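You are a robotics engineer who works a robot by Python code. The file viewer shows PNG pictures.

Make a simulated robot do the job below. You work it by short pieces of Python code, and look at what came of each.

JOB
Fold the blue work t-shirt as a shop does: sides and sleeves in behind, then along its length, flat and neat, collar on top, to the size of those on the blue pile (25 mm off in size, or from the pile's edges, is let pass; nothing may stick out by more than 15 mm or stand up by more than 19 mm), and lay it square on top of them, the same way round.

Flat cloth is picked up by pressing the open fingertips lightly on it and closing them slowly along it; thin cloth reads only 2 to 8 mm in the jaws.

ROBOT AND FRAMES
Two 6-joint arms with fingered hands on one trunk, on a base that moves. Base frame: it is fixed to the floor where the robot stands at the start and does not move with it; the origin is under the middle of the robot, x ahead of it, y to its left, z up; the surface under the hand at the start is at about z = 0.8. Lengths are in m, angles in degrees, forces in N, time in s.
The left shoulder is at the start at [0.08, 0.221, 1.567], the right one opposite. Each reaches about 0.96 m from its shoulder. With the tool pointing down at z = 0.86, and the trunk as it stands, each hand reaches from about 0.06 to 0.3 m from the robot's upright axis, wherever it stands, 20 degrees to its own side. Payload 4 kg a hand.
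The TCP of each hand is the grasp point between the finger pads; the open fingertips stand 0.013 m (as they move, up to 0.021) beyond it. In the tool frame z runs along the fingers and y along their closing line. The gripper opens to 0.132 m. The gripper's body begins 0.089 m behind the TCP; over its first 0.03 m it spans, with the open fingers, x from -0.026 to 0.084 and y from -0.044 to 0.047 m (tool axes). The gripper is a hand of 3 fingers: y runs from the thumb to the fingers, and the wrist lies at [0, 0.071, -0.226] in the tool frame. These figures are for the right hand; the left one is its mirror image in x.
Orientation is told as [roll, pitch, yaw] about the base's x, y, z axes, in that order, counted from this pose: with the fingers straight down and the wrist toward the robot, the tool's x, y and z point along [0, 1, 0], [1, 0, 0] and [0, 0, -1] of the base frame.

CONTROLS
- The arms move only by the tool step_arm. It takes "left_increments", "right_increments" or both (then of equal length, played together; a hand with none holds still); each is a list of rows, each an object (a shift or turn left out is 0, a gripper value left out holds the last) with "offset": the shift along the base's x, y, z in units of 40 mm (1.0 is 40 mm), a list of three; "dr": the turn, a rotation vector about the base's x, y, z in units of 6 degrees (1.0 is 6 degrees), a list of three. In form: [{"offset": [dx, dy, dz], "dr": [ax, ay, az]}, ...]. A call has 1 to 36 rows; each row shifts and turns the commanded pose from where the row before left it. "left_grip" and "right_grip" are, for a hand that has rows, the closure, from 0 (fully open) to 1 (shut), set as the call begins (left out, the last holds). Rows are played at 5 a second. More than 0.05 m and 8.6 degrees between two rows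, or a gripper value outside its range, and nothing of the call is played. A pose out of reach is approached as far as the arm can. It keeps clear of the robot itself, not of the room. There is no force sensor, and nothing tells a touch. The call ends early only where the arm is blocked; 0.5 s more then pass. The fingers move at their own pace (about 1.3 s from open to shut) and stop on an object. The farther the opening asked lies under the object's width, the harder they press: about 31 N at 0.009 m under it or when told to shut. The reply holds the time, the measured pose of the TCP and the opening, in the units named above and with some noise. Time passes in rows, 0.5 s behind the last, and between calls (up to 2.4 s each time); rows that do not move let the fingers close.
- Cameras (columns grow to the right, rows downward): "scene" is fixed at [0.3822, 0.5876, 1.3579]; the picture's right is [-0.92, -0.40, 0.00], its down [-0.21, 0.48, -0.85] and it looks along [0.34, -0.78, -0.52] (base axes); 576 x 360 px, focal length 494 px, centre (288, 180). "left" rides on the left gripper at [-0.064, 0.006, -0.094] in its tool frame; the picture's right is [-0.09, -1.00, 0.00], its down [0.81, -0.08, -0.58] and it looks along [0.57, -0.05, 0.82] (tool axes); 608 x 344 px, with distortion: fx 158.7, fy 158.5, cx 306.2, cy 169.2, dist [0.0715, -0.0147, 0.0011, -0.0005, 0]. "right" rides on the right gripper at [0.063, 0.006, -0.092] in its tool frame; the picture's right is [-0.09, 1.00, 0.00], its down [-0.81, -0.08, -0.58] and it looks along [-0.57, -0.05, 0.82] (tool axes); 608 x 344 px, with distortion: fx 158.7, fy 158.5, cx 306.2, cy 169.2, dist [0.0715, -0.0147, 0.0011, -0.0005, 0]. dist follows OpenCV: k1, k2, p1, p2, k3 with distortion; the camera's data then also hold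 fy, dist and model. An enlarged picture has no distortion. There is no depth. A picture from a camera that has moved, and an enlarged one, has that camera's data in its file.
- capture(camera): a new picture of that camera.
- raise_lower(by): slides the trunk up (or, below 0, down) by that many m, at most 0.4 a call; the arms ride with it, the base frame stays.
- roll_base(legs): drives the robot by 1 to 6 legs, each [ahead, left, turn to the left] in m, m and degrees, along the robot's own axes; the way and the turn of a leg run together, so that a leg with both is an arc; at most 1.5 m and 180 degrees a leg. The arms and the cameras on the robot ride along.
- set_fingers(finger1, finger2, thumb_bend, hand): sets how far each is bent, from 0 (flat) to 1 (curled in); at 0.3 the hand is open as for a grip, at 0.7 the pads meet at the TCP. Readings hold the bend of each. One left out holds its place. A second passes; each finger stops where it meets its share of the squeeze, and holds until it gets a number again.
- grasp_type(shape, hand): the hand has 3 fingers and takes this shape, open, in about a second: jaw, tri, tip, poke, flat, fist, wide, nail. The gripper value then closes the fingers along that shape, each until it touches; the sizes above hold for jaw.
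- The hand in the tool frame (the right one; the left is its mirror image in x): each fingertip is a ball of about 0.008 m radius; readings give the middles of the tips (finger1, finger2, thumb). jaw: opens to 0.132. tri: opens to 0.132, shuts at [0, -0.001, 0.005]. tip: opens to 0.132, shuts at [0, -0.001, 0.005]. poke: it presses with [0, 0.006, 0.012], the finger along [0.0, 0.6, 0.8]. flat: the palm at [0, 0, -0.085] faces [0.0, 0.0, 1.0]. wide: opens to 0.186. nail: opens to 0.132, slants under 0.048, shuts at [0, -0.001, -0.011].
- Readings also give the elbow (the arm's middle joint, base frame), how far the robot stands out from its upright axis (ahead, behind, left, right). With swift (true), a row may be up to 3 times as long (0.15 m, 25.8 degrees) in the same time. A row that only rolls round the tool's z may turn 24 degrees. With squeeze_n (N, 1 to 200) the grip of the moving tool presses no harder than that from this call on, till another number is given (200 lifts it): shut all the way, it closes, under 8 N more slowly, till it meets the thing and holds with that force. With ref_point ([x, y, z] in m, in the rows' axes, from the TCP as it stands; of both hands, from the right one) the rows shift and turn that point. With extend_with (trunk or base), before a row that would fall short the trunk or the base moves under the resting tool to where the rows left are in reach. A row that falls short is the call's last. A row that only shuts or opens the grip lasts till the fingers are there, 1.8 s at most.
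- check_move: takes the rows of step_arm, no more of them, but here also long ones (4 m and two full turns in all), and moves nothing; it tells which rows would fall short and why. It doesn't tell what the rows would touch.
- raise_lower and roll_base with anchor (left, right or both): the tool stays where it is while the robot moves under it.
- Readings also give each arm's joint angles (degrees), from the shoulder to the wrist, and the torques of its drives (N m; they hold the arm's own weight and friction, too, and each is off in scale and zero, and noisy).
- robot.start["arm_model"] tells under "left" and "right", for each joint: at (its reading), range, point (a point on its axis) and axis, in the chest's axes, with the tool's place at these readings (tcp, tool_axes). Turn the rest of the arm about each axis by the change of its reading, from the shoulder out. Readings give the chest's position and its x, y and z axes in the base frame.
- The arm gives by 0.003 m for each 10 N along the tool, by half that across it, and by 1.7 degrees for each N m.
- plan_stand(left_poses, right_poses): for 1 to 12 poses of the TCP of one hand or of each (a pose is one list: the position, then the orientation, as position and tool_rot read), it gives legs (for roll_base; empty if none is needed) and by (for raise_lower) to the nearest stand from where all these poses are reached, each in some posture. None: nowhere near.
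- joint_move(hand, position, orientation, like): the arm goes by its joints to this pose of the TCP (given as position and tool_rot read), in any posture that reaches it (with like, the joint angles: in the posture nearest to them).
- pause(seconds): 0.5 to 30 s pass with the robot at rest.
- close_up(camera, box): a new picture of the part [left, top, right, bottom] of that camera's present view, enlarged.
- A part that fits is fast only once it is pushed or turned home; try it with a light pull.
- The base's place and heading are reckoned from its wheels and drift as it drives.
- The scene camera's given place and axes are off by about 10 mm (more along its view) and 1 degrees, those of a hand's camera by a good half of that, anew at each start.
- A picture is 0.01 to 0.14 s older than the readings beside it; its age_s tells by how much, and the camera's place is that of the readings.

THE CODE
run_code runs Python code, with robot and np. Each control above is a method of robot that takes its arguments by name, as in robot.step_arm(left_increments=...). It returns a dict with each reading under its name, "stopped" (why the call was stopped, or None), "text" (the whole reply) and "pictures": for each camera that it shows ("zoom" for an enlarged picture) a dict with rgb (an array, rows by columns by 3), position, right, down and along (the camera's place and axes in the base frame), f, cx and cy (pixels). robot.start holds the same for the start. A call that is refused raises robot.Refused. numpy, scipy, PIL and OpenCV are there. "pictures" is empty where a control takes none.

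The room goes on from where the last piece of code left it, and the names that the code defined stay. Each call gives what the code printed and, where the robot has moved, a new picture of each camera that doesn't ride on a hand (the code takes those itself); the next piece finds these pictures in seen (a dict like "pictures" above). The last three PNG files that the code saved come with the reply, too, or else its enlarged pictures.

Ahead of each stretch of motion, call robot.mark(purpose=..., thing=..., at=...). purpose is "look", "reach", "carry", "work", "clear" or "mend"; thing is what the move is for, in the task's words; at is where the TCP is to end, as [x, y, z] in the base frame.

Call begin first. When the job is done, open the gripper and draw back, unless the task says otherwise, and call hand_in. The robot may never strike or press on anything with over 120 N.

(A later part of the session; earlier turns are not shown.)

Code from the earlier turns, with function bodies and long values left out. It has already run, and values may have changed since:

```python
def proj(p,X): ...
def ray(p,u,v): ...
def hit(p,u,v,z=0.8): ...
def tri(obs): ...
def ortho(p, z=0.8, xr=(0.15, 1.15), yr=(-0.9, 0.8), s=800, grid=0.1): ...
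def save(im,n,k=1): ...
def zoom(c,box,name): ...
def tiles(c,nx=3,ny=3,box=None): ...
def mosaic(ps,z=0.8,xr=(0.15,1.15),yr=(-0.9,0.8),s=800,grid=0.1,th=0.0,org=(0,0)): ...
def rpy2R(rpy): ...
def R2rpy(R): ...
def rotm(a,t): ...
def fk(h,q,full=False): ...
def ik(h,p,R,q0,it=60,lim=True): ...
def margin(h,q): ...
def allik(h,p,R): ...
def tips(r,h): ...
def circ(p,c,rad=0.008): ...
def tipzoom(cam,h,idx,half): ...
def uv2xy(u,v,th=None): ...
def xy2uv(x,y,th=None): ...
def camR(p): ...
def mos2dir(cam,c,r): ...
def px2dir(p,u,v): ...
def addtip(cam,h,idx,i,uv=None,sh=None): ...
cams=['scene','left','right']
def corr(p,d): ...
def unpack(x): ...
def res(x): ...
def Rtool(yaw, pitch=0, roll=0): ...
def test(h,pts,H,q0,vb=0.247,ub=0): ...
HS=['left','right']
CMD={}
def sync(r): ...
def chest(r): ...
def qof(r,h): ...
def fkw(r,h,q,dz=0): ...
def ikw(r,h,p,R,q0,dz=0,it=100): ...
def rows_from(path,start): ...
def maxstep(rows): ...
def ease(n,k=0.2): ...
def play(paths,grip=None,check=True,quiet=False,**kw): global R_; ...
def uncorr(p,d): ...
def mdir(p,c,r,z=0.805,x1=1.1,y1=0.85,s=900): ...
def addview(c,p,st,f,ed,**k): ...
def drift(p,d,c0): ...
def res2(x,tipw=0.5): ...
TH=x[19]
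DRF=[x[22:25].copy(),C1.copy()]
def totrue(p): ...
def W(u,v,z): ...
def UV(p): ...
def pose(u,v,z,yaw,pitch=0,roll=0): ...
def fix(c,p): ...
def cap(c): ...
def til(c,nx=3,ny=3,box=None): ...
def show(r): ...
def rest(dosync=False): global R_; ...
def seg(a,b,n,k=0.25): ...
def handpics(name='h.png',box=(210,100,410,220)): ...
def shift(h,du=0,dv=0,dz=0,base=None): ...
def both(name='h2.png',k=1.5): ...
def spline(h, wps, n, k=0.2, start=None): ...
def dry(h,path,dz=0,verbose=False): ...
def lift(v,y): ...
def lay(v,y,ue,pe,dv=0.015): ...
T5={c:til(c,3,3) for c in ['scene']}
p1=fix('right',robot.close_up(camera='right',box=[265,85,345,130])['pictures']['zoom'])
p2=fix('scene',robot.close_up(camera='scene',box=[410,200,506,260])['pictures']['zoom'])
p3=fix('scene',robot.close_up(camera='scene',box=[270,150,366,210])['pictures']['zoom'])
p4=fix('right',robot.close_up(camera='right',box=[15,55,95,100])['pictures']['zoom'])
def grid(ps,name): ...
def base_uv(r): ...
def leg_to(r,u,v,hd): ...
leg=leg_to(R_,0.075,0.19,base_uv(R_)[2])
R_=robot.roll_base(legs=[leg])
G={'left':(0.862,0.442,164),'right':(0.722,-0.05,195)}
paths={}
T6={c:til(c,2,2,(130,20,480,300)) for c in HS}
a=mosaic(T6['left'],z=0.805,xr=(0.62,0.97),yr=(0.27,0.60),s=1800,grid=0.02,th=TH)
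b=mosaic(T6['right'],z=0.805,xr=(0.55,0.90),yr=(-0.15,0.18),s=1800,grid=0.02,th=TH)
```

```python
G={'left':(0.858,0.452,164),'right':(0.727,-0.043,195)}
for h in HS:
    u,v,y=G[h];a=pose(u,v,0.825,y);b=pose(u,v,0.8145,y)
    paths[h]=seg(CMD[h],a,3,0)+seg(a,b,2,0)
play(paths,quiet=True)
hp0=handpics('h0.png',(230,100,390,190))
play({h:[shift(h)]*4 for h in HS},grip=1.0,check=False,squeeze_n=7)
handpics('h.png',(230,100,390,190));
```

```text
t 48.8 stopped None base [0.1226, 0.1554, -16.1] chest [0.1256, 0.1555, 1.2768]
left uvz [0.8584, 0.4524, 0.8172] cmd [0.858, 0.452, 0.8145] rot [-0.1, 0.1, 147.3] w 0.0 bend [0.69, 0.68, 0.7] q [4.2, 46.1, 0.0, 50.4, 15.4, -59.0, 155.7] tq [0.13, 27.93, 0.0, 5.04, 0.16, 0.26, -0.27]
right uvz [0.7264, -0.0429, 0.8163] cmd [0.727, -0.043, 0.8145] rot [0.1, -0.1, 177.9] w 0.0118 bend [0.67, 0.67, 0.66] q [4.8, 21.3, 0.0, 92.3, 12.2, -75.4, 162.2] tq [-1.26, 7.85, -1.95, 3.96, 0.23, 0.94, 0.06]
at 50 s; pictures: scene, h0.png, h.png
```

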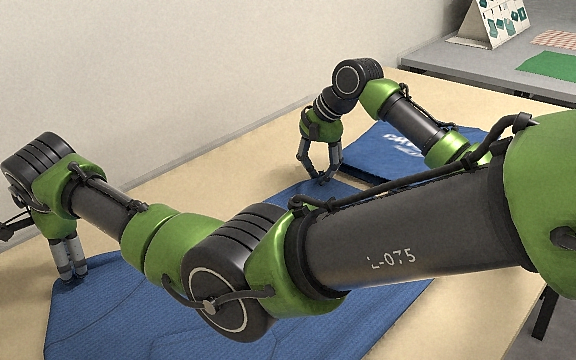

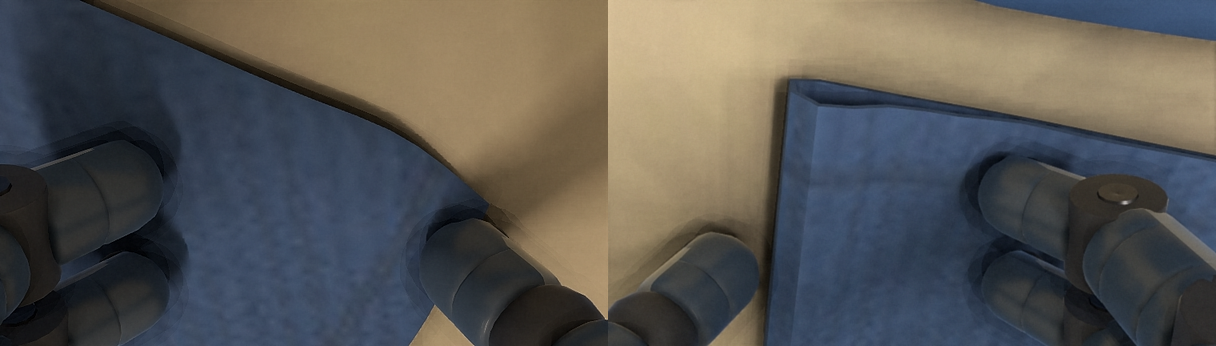

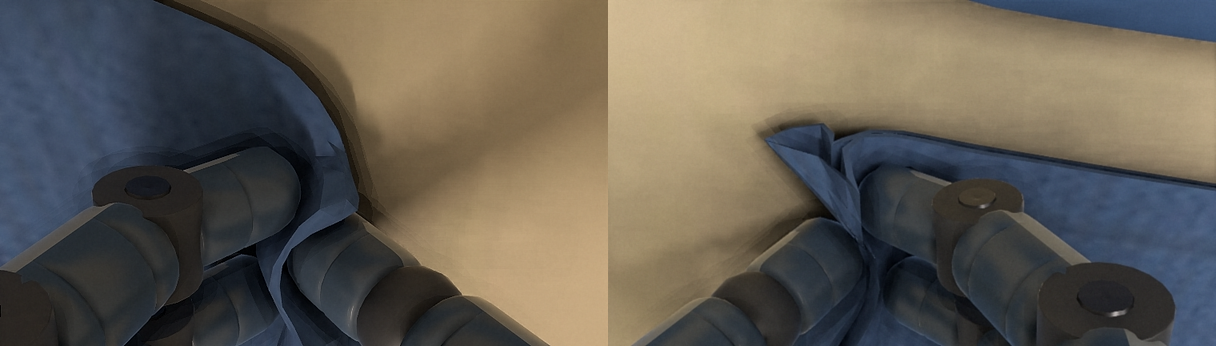

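```python
T7={c:til(c,2,2) for c in cams}
for c in cams: save(mosaic(T7[c],z=0.806,xr=(0.3,1.0),yr=(-0.15,0.72),s=1300,grid=0.05,th=TH),f'm_{c}.png')
```

```text
at 50 s; pictures: m_scene.png, m_left.png, m_right.png
```

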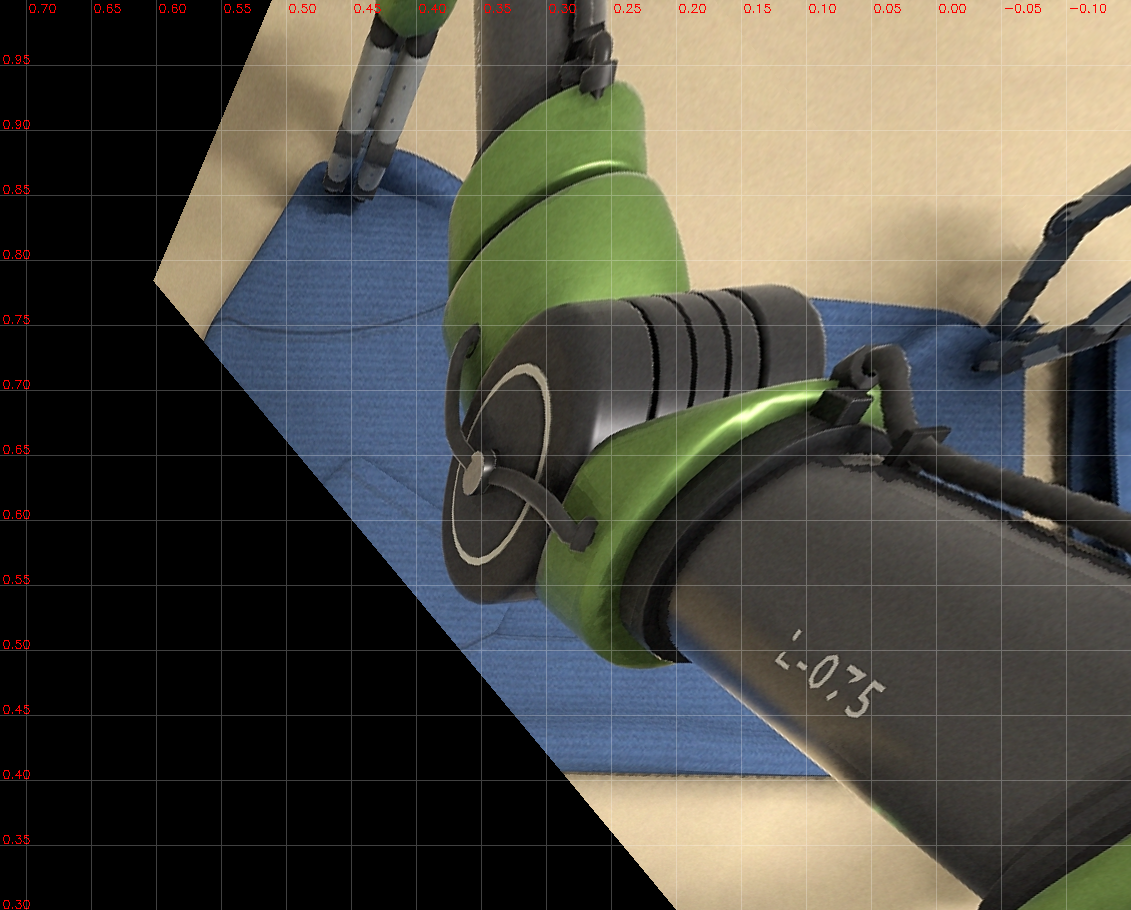

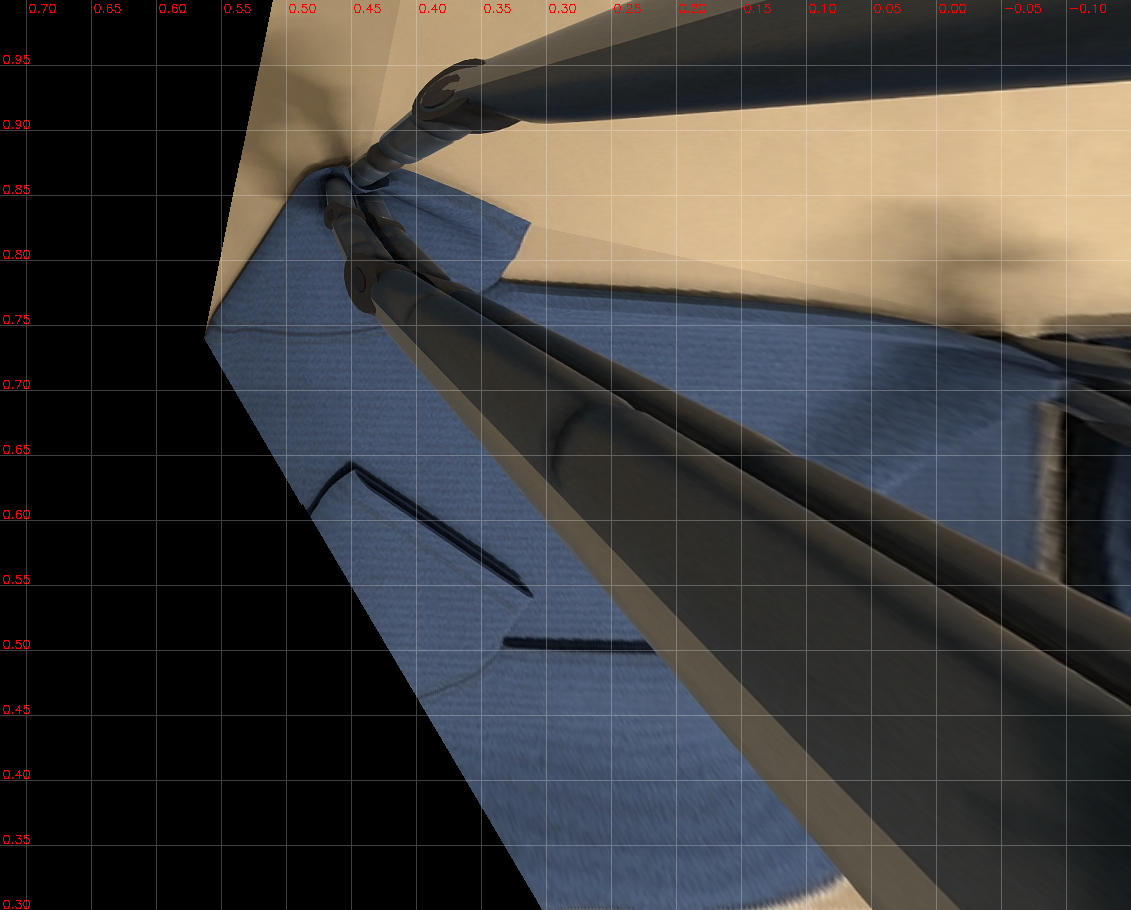

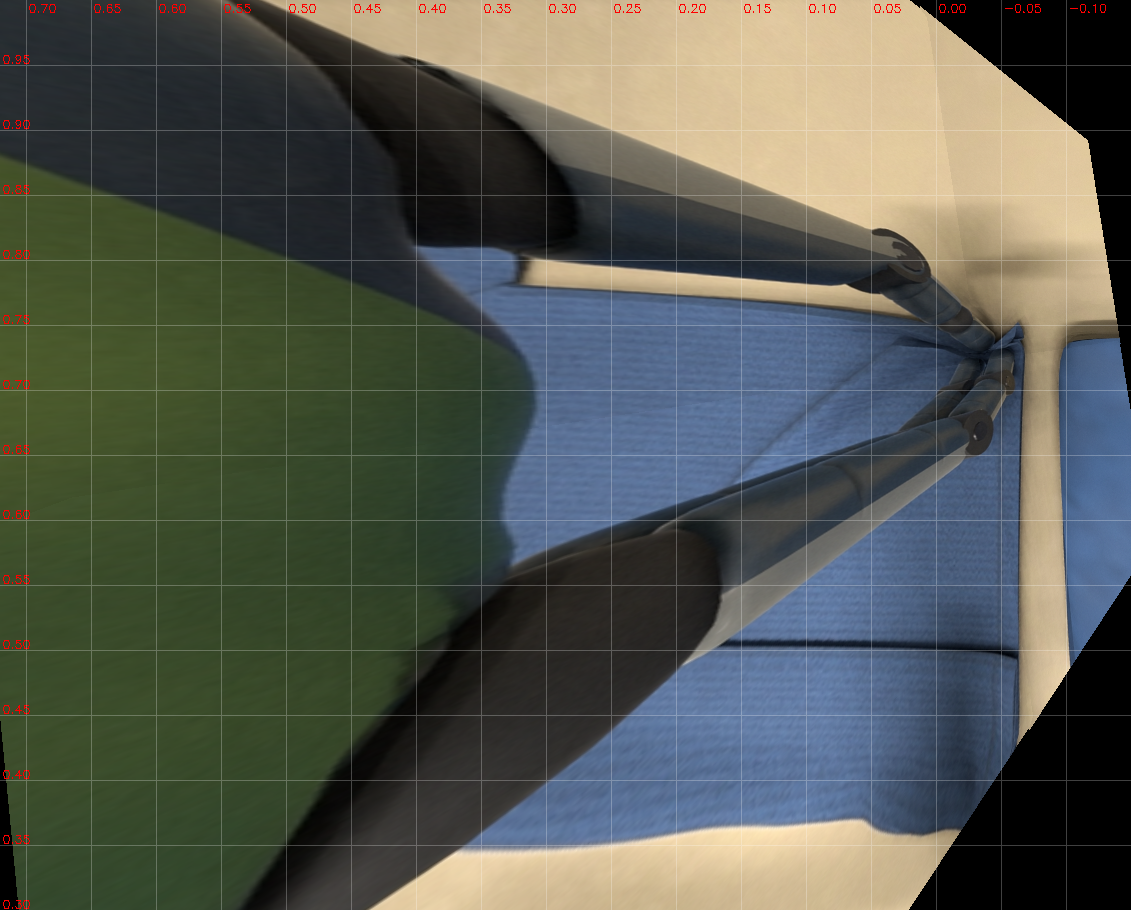

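```python
def arc(u0,u1,v0,v1,z0,z1,hh,y,p1,n):
    out=[]
    for s in ease(n,0.25):
        a=np.pi*s;c=(1-np.cos(a))/2
        out.append(pose(u0+(u1-u0)*c,v0+(v1-v0)*c,z0+(z1-z0)*c+hh*np.sin(a),y,p1*c))
    return out
N=20
paths={'left':[CMD['left']]*2+arc(0.858,0.510,0.452,0.452,0.8145,0.840,0.145,164,22,N),
       'right':[CMD['right']]*2+arc(0.727,0.636,-0.043,-0.045,0.8145,0.840,0.050,195,28,N)}
for h in HS: dry(h,paths[h])
robot.mark(purpose='work',thing='sleeve and side of the blue work t-shirt',at=W(0.51,0.452,0.84).tolist())
play(paths,grip=1.0,squeeze_n=200)
both(k=2)
T8={c:til(c,3,3) for c in cams}
save(mosaic(T8['scene'],z=0.812,xr=(0.3,0.85),yr=(-0.15,0.72),s=1300,grid=0.05,th=TH),'m.png')
```

```text
left min [  4. -22.  47.  14. -91. 145.] max [ 14.  47. 142.  27. -57. 163.] end [ 14. -22. 136.  27. -59. 145.] step 10.2 (np.float64(0.0366), np.float64(2.29))
right min [  5.  -7.  91.  12. -78. 152.] max [  7.  22. 123.  21. -50. 163.] end [  7.  -7. 122.  21. -50. 152.] step 3.9 (np.float64(0.0115), np.float64(2.91))
t 55.0 stopped None base [0.1226, 0.1554, -16.1] chest [0.1239, 0.156, 1.2768]
left uvz [0.5102, 0.4516, 0.8403] cmd [0.51, 0.452, 0.84] rot [-6.1, 20.8, 145.8] w 0.0 bend [0.71, 0.71, 0.7] q [14.1, -22.0, 0.0, 137.0, 27.2, -59.7, 145.2] tq [0.26, 2.95, -0.04, 6.25, 0.44, 0.66, -0.3]
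right uvz [0.6354, -0.0445, 0.8408] cmd [0.636, -0.045, 0.84] rot [7.8, 27.0, 179.8] w 0.0 bend [0.71, 0.71, 0.7] q [7.5, -7.8, 0.0, 122.5, 20.6, -50.0, 152.2] tq [-1.2, 2.27, -1.97, 4.71, 0.23, 1.27, 0.02]
at 70 s; pictures: scene, h2.png, m.png
```

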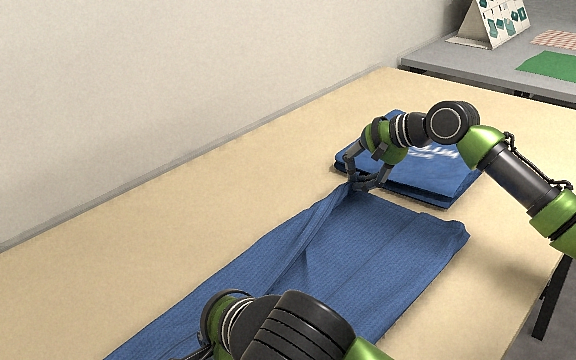

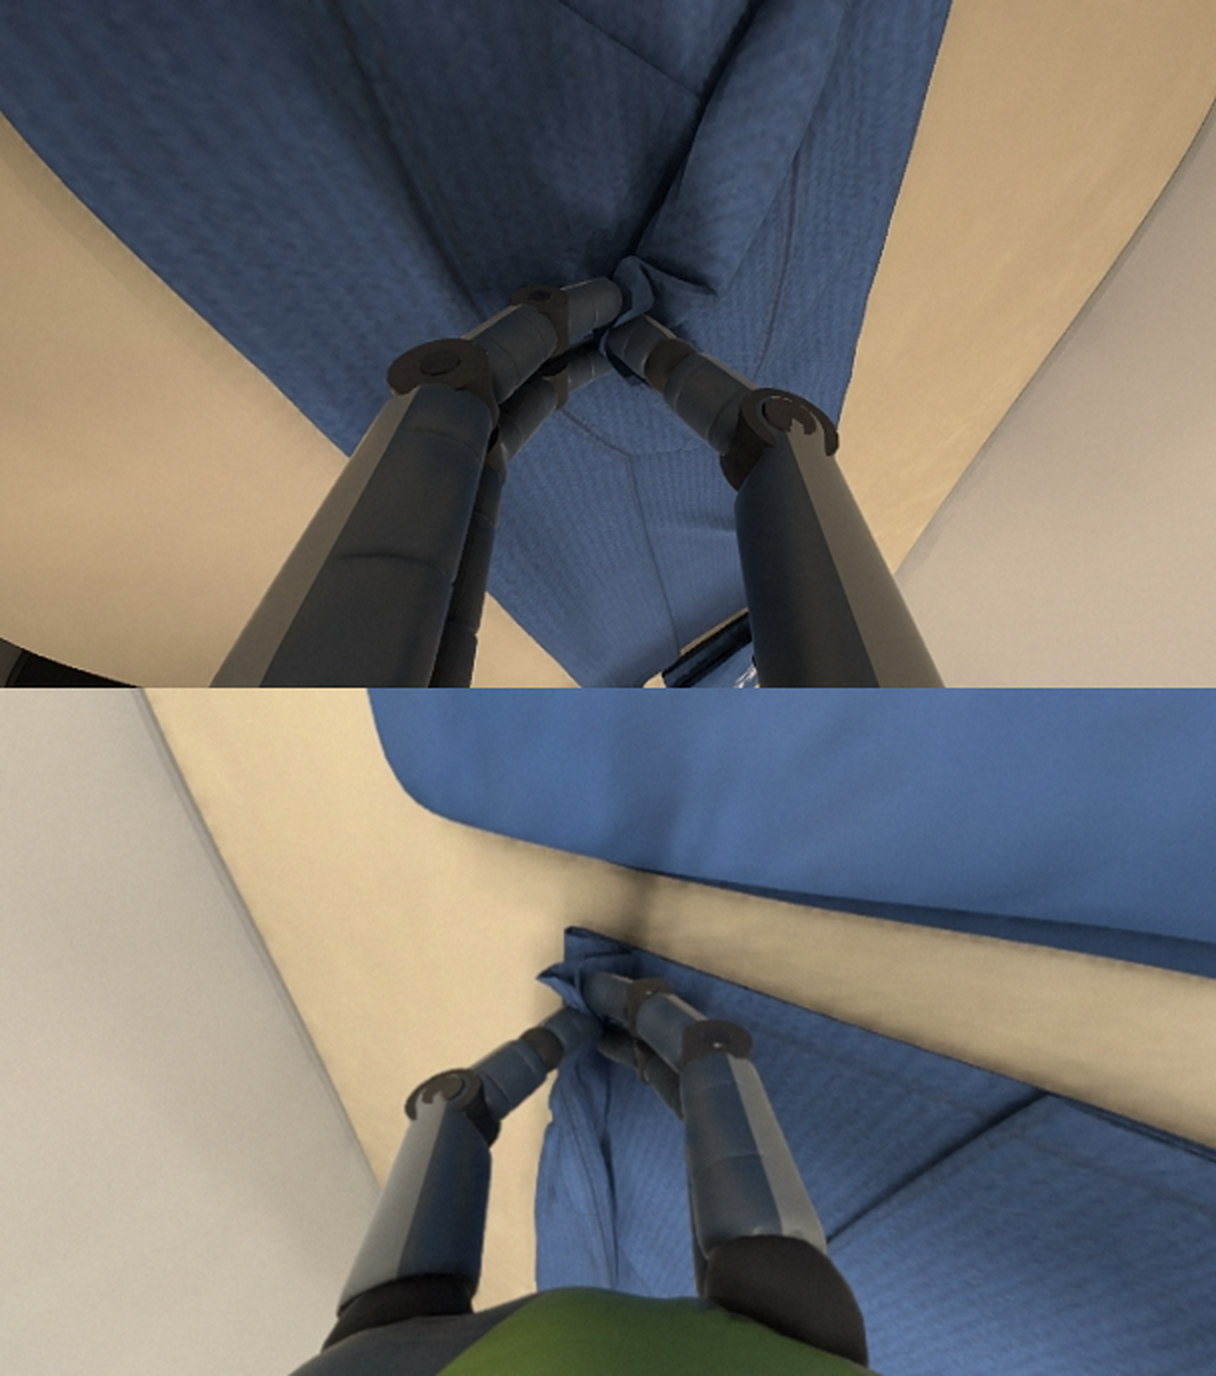

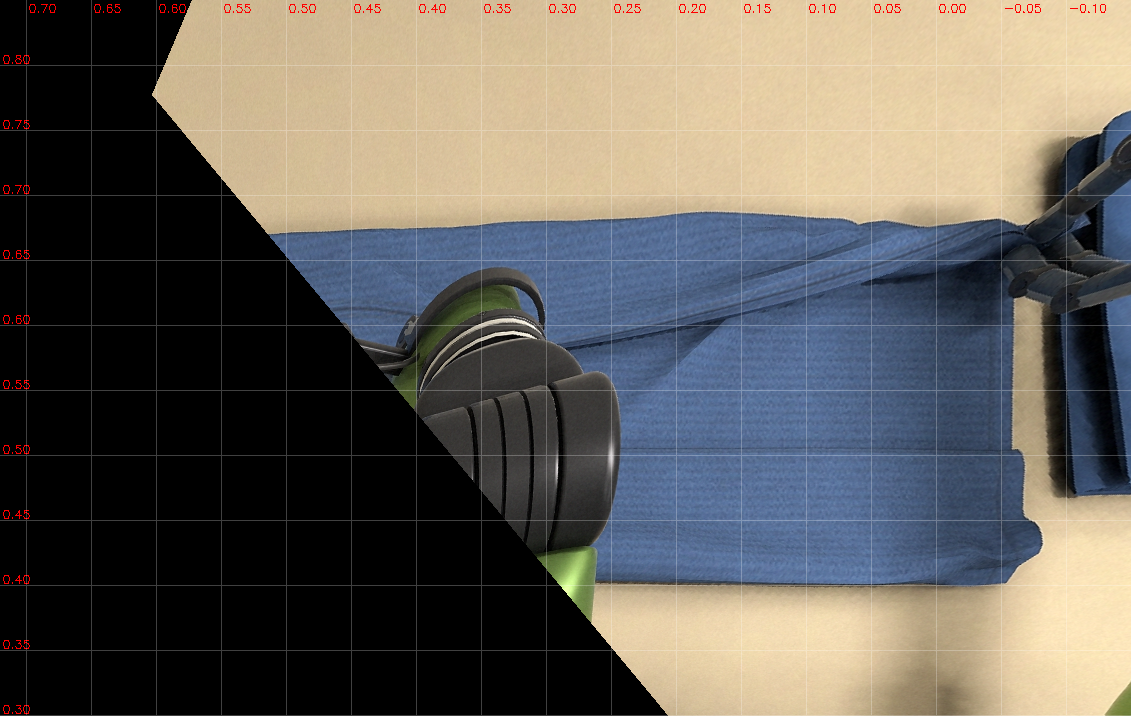

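```python
for c in HS: save(mosaic(T8[c],z=0.812,xr=(0.3,0.85),yr=(-0.15,0.72),s=1300,grid=0.05,th=TH),f'm_{c}.png')
p1=fix('scene',robot.close_up(camera='scene',box=[200,160,400,310])['pictures']['zoom'])
p2=fix('right',robot.close_up(camera='right',box=[230,100,400,310])['pictures']['zoom'])
p3=fix('left',robot.close_up(camera='left',box=[260,0,480,170])['pictures']['zoom'])
p4=fix('right',robot.close_up(camera='right',box=[250,105,350,170])['pictures']['zoom'])
grid([p1,p2,p3,p4],'z.png')
```

```text
at 75 s; pictures: m_left.png, m_right.png, z.png
```

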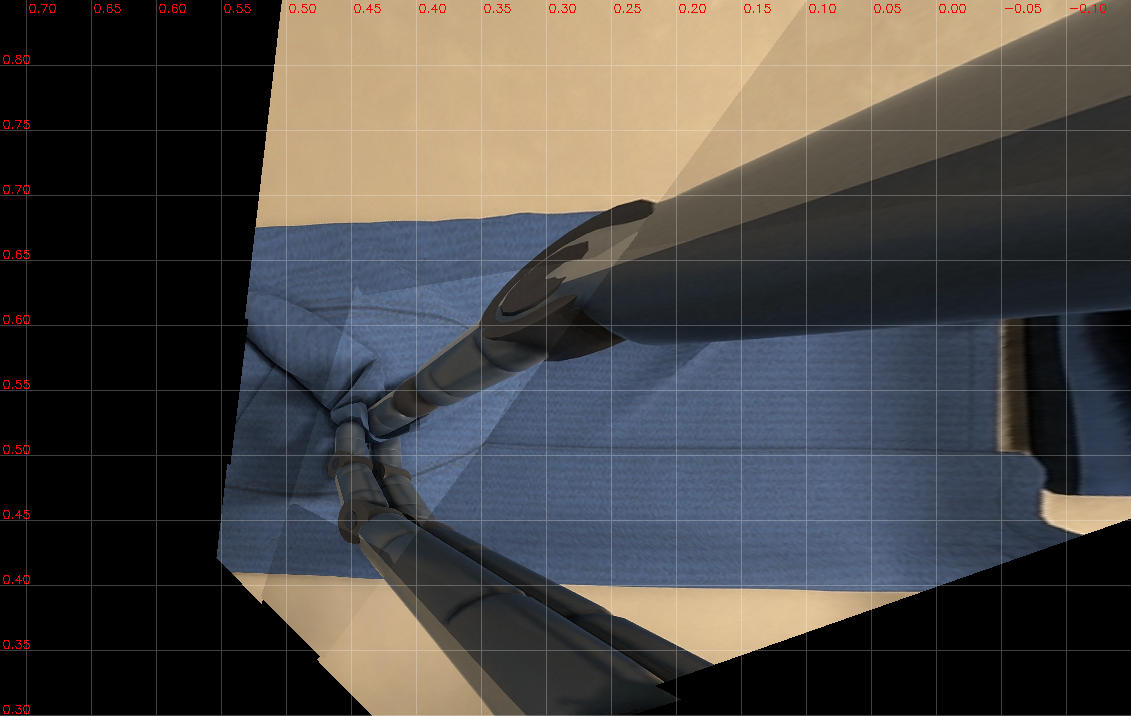

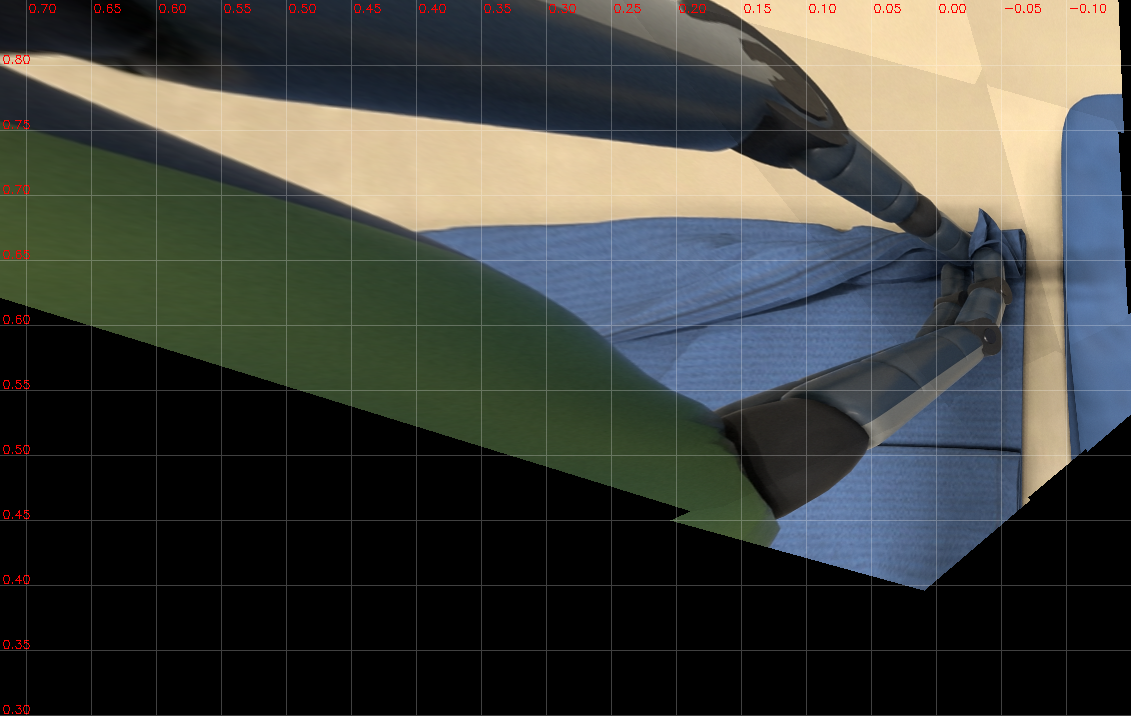

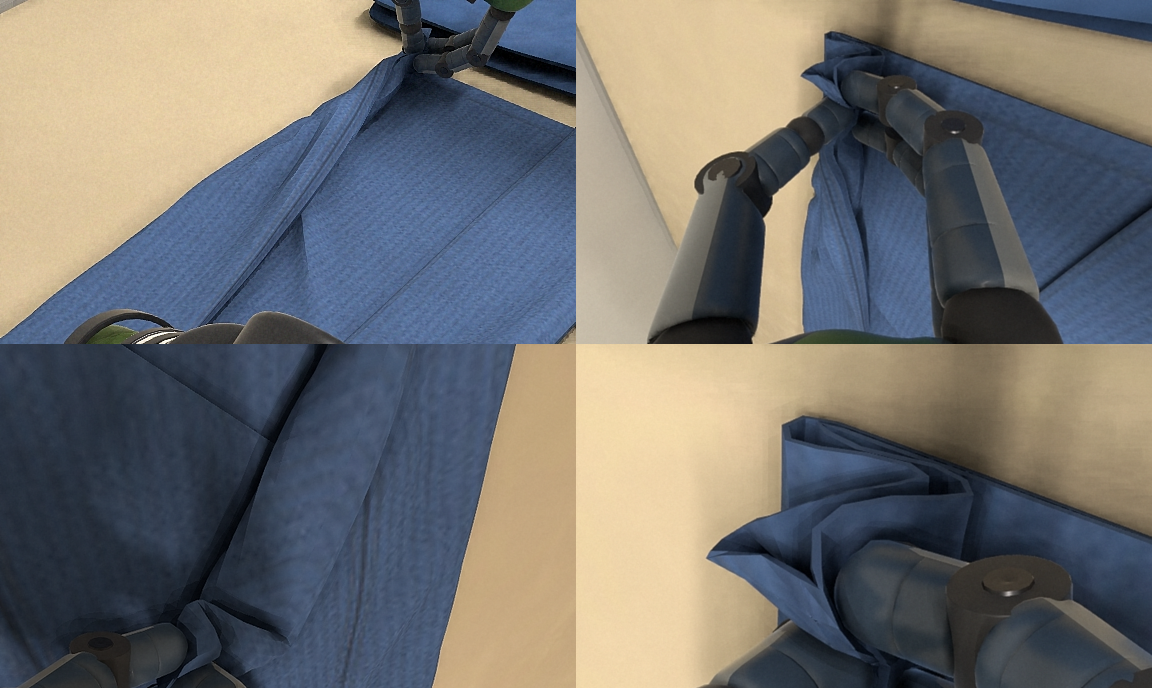

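```python
paths={'left':seg(CMD['left'],pose(0.477,0.450,0.838,164,22),6),'right':seg(CMD['right'],pose(0.600,-0.042,0.838,195,36),6)}
for h in HS: dry(h,paths[h])
play(paths)
def look2():
    global T8
    T8={c:til(c,2,2) for c in ['scene']}
    save(mosaic(T8['scene'],z=0.812,xr=(0.3,0.85),yr=(-0.15,0.72),s=1300,grid=0.05,th=TH),'m.png')
    p1=fix('scene',robot.close_up(camera='scene',box=[200,160,400,310])['pictures']['zoom'])
    p2=fix('right',robot.close_up(camera='right',box=[230,100,400,310])['pictures']['zoom'])
    p3=fix('left',robot.close_up(camera='left',box=[260,0,480,230])['pictures']['zoom'])
    p4=fix('right',robot.close_up(camera='right',box=[230,105,350,170])['pictures']['zoom'])
    grid([p1,p2,p3,p4],'z.png')
look2()
```

```text
left min [ 14. -27. 137.  27. -59. 142.] max [ 16. -22. 140.  29. -58. 145.] end [ 16. -27. 140.  29. -58. 142.] step 1.3 (np.float64(0.0071), np.float64(0.0))
right min [  7. -17. 122.  21. -49. 143.] max [  8.  -8. 126.  28. -37. 152.] end [  8. -17. 126.  28. -37. 143.] step 2.8 (np.float64(0.0078), np.float64(1.71))
CHECK: left hand would fall short: row 5 (row 5: the arm would meet the robot's body; short by 0.007 m and 0.0 degrees; the last pose is in reach with the trunk moved by 0.3 m; with extend_with the robot looks for a place from which the rows are in reach)
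left fingertips at the last pose, as now bent (base frame): [[0.588, 0.298, 0.832], [0.575, 0.278, 0.831], [0.591, 0.281, 0.837]]
right fingertips at the last pose, as now bent (base frame): [[0.557, -0.234, 0.834], [0.556, -0.21, 0.83], [0.567, -0.222, 0.841]]
Traceback (most recent call last):
  File "code40", line 4, in <module>
    play(paths)
    ~~~~^^^^^^^
  File "code13", line 11, in play
    if check!='warn': raise RuntimeError('check failed')
                      ^^^^^^^^^^^^^^^^^^^^^^^^^^^^^^^^^^
RuntimeError: check failed
at 77 s; pictures: scene
```

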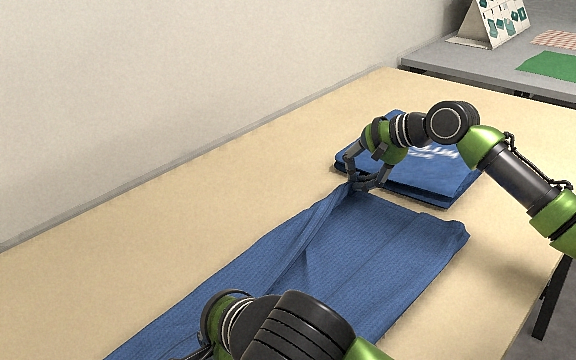

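```python
def look2():
    global T8
    T8={c:til(c,2,2) for c in ['scene']}
    save(mosaic(T8['scene'],z=0.812,xr=(0.3,0.85),yr=(-0.15,0.72),s=1300,grid=0.05,th=TH),'m.png')
    p1=fix('scene',robot.close_up(camera='scene',box=[200,160,400,310])['pictures']['zoom'])
    p2=fix('right',robot.close_up(camera='right',box=[230,100,400,310])['pictures']['zoom'])
    p3=fix('left',robot.close_up(camera='left',box=[260,0,480,230])['pictures']['zoom'])
    p4=fix('right',robot.close_up(camera='right',box=[230,105,350,170])['pictures']['zoom'])
    grid([p1,p2,p3,p4],'z.png')
paths={'left':seg(CMD['left'],pose(0.477,0.450,0.838,164,13),6),'right':seg(CMD['right'],pose(0.600,-0.042,0.838,195,36),6)}
play(paths)
look2()
```

```text
t 79.0 stopped None base [0.1226, 0.1554, -16.1] chest [0.1238, 0.156, 1.2768]
left uvz [0.4768, 0.45, 0.8389] cmd [0.477, 0.45, 0.838] rot [-3.8, 12.5, 146.5] w 0.0 bend [0.71, 0.71, 0.7] q [13.7, -21.6, 0.0, 140.0, 22.8, -70.6, 149.9] tq [-0.11, 2.7, 0.04, 6.43, 0.22, 0.59, -0.26]
right uvz [0.5995, -0.0417, 0.8388] cmd [0.6, -0.042, 0.838] rot [10.7, 34.6, -178.7] w 0.0 bend [0.71, 0.71, 0.7] q [8.3, -18.0, 0.0, 126.6, 28.3, -37.4, 143.3] tq [-1.49, 0.19, -1.92, 5.26, 0.22, 1.36, 0.08]
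at 79 s; pictures: scene, m.png, z.png
```

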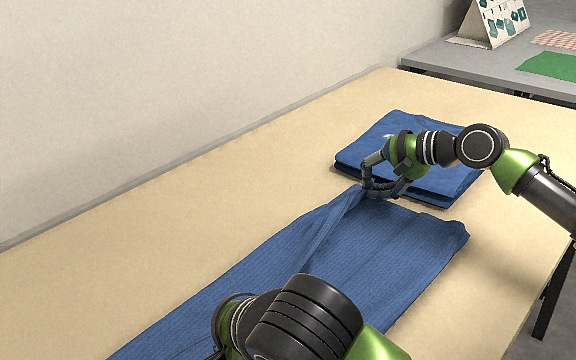

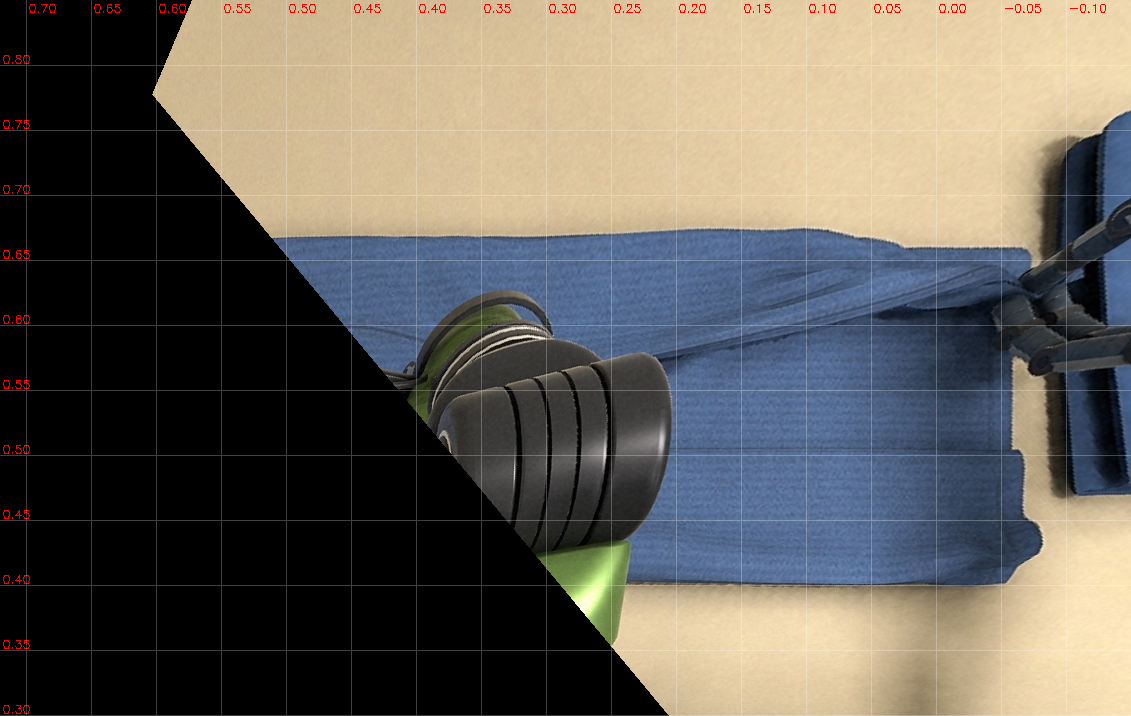

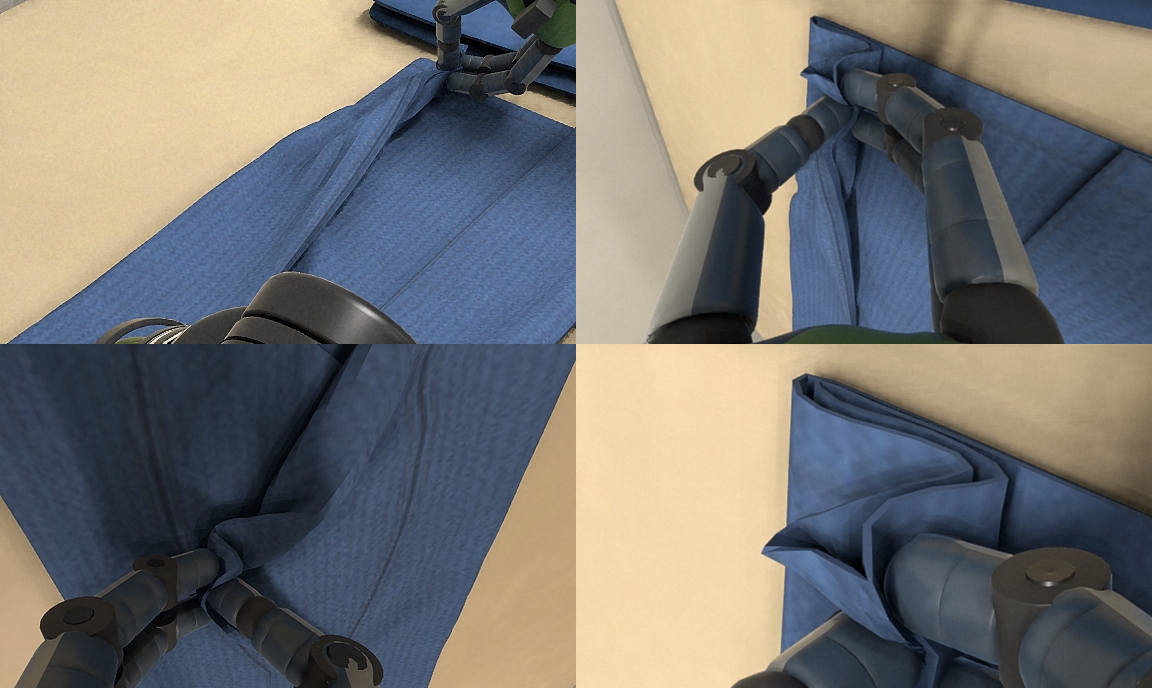

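```python
robot.mark(purpose='clear',thing='sleeve and side of the blue work t-shirt',at=W(0.47,0.45,0.90).tolist())
paths={'left':seg(CMD['left'],pose(0.467,0.450,0.840,164,6),3,0),'right':seg(CMD['right'],pose(0.590,-0.042,0.838,195,22),3,0)}
play(paths,grip=0.70)
look2()
```

```text
t 80.3 stopped None base [0.1226, 0.1554, -16.1] chest [0.1239, 0.156, 1.2768]
left uvz [0.4668, 0.4503, 0.8413] cmd [0.467, 0.45, 0.84] rot [-1.6, 5.8, 146.9] w 0.0404 bend [0.58, 0.58, 0.58] q [13.0, -17.6, 0.0, 140.0, 20.1, -80.7, 153.9] tq [-0.1, 5.19, -0.26, 6.33, 0.25, 0.49, -0.2]
right uvz [0.5893, -0.0417, 0.839] cmd [0.59, -0.042, 0.838] rot [6.1, 21.2, 179.2] w 0.0403 bend [0.58, 0.58, 0.58] q [7.5, -11.3, 0.0, 128.3, 18.2, -58.0, 155.1] tq [-1.47, 1.96, -1.97, 4.89, 0.2, 1.0, 0.1]
at 80 s; pictures: scene, m.png, z.png
```

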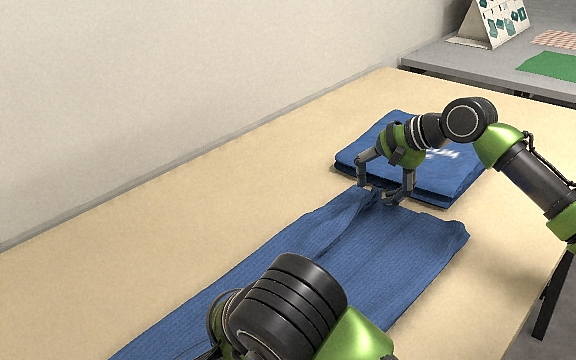

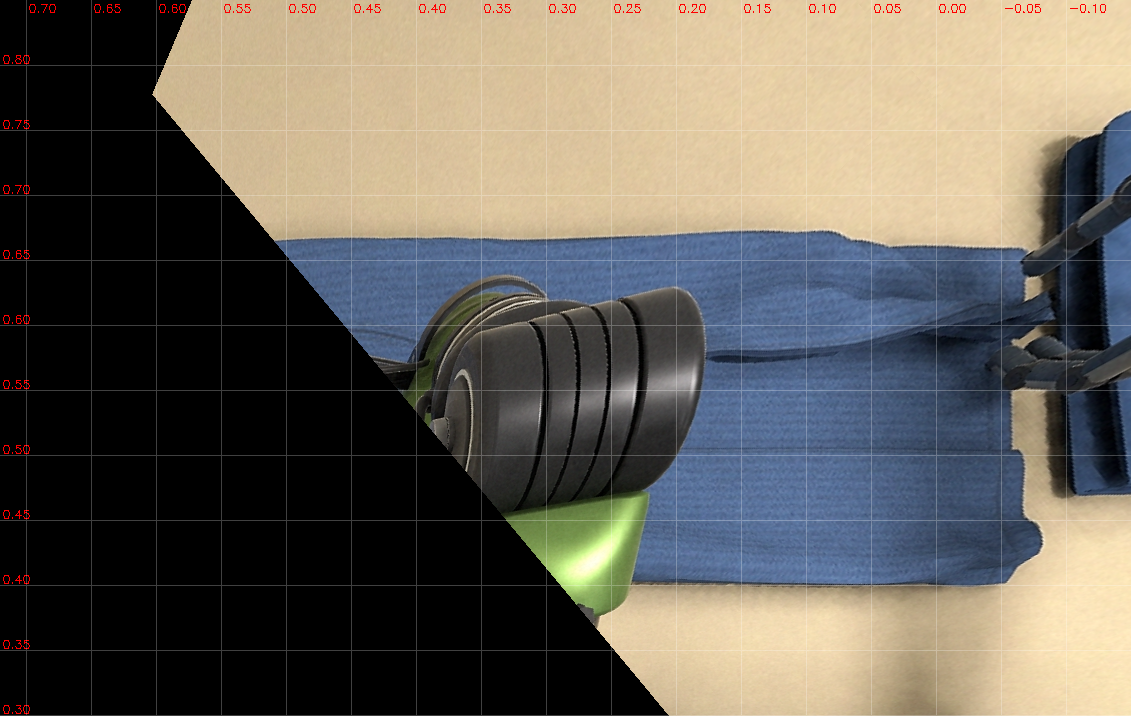

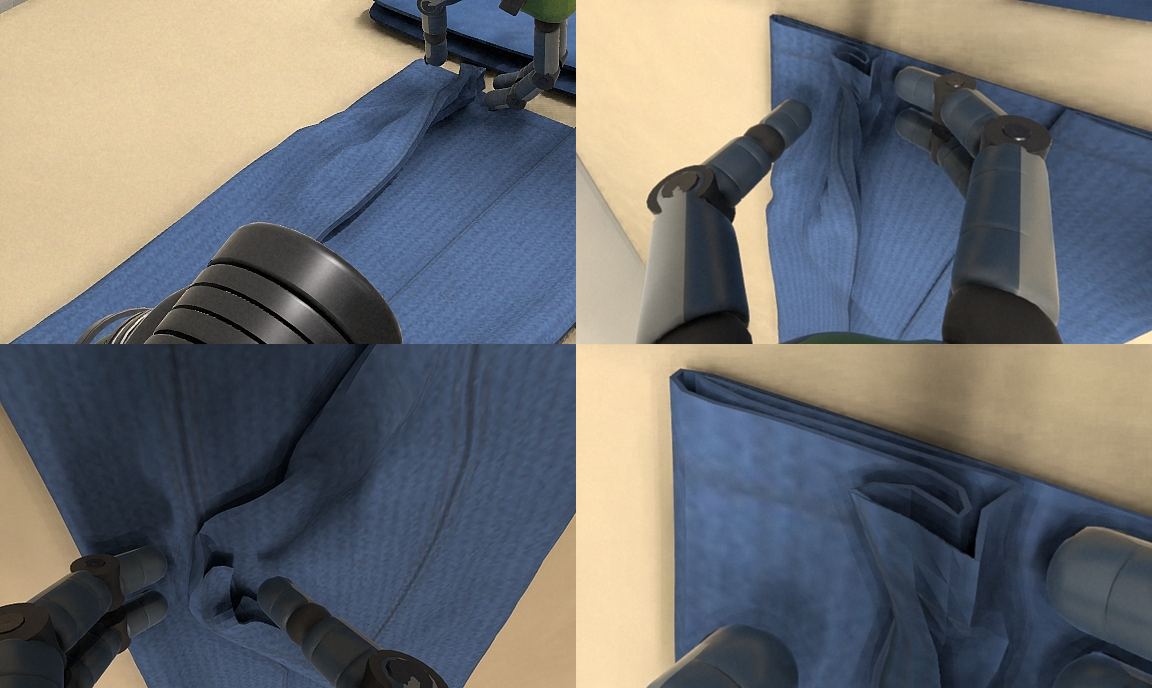

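```python
robot.mark(purpose='work',thing='sleeve and side of the blue work t-shirt',at=W(0.41,0.45,0.842).tolist())
paths={'left':spline('left',[(0.467,0.450,0.840,164,6),(0.468,0.450,0.8355,164,-12),(0.44,0.450,0.8355,164,-15),(0.412,0.450,0.841,164,-15)],12,0.15),
       'right':spline('right',[(0.590,-0.042,0.838,195,22),(0.592,-0.047,0.8275,195,-6),(0.555,-0.049,0.827,195,-8),(0.522,-0.049,0.826,195,-8)],12,0.15)}
for h in HS: dry(h,paths[h])
play(paths)
look2()
```

```text
left min [   9.  -16.  130.   15. -105.  155.] max [ 12.  -4. 138.  19. -83. 161.] end [  11.  -11.  137.   15. -105.  160.] step 6.1 (np.float64(0.0108), np.float64(5.19))
right min [  6.  -9. 114.  13. -94. 156.] max [  8.   7. 127.  17. -61. 164.] end [  8.  -1. 125.  13. -94. 163.] step 8.9 (np.float64(0.016), np.float64(7.27))
t 83.5 stopped None base [0.1226, 0.1554, -16.1] chest [0.1242, 0.1559, 1.2768]
left uvz [0.4119, 0.4501, 0.8419] cmd [0.412, 0.45, 0.841] rot [4.3, -14.5, 146.4] w 0.0402 bend [0.58, 0.58, 0.58] q [11.3, -11.2, 0.0, 138.3, 15.5, -105.3, 160.2] tq [0.76, 6.09, -0.09, 5.53, 0.24, 0.3, -0.25]
right uvz [0.5214, -0.0484, 0.8271] cmd [0.522, -0.049, 0.826] rot [-2.0, -7.5, 178.3] w 0.0394 bend [0.58, 0.58, 0.58] q [7.8, -2.2, 0.0, 126.2, 13.2, -93.7, 163.1] tq [-1.39, 3.01, -1.98, 4.29, 0.17, 0.44, 0.13]
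at 84 s; pictures: scene, m.png, z.png
```

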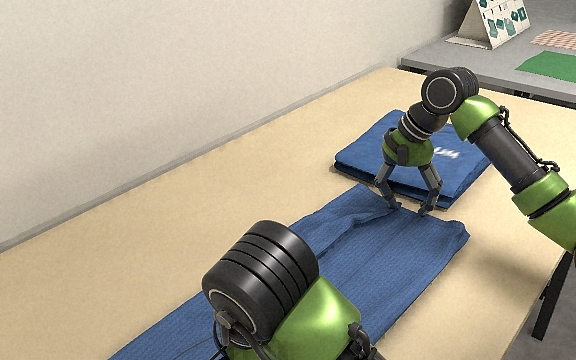

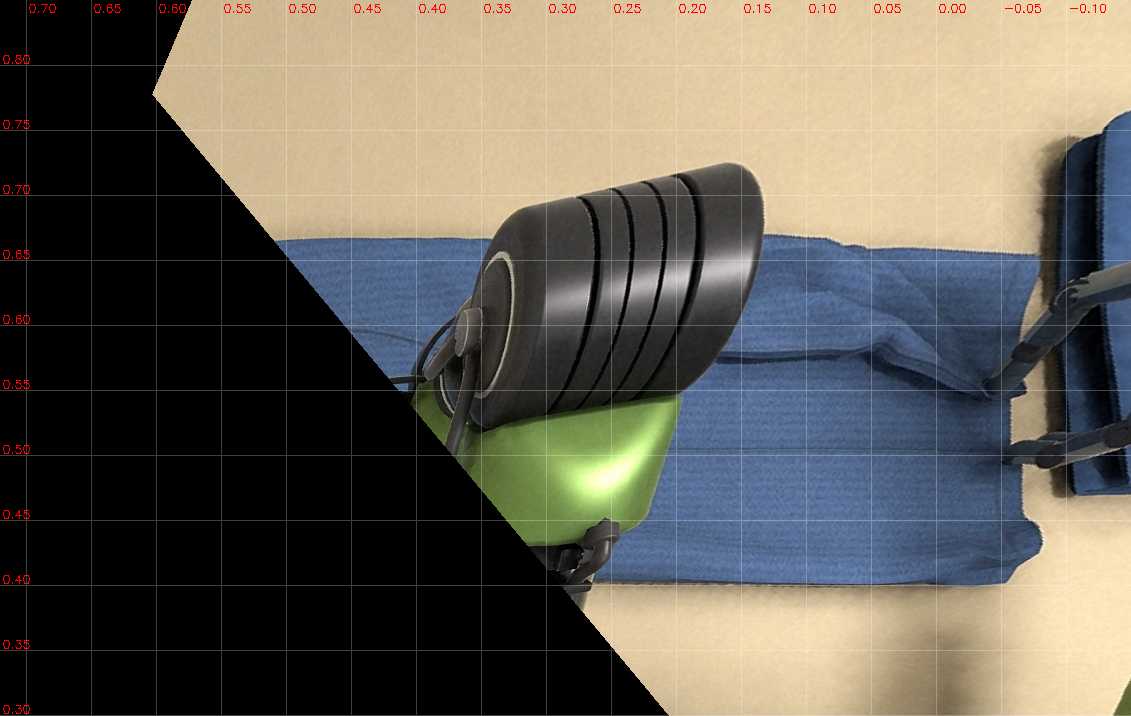

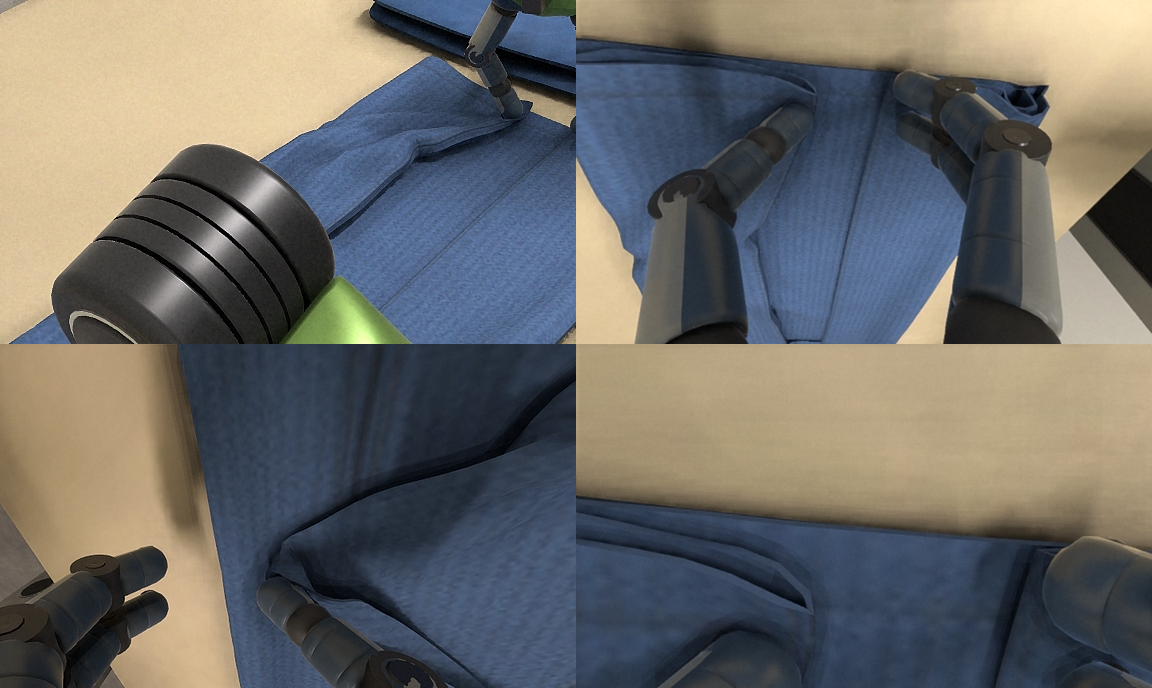

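```python
a=pose(0.534,-0.057,0.8255,195,-8)
pr=seg(CMD['right'],a,3,0)+seg(a,pose(0.53,-0.055,0.92,200,0),6,0.3)
pl=seg(CMD['left'],pose(0.47,0.45,0.97,160,0),9,0.3)
paths={'left':pl,'right':pr}
for h in HS: dry(h,paths[h])
robot.mark(purpose='clear',thing='blue work t-shirt',at=W(0.47,0.45,0.97).tolist())
play(paths)
T9={c:til(c,3,3) for c in cams}
for c in cams: save(mosaic(T9[c],z=0.810,xr=(0.3,0.85),yr=(-0.15,0.72),s=1300,grid=0.05,th=TH),f'm_{c}.png')
```

```text
left UNREACHED [0.468 0.45  0.966] [  12.    5.  147.   23. -115.  164.] 0.00463451378129681
left min [  11.  -10.  138.   16. -115.  160.] max [  12.    5.  147.   23. -105.  164.] end [  12.    5.  147.   23. -115.  164.] step 2.8 (np.float64(0.0223), np.float64(2.45))
right min [   8.   -1.  123.   13. -103.  161.] max [ 10.   4. 136.  19. -94. 163.] end [  10.    4.  136.   19. -103.  161.] step 3.2 (np.float64(0.0224), np.float64(2.23))
CHECK: left hand would fall short: row 7, 8 (row 7: joint 3, 5 at its end (1 is at the shoulder); short by 0.008 m and 1.0 degrees; the last pose is in reach with the trunk moved by 0.05 m; with extend_with the robot looks for a place from which the rows are in reach)
left fingertips at the last pose, as now bent (base frame): [[0.563, 0.314, 0.966], [0.548, 0.294, 0.966], [0.601, 0.27, 0.967]]
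right fingertips at the last pose, as now bent (base frame): [[0.459, -0.226, 0.916], [0.458, -0.203, 0.916], [0.516, -0.212, 0.917]]
Traceback (most recent call last):
  File "code44", line 8, in <module>
    play(paths)
    ~~~~^^^^^^^
  File "code13", line 11, in play
    if check!='warn': raise RuntimeError('check failed')
                      ^^^^^^^^^^^^^^^^^^^^^^^^^^^^^^^^^^
RuntimeError: check failed
at 84 s; pictures: scene
```

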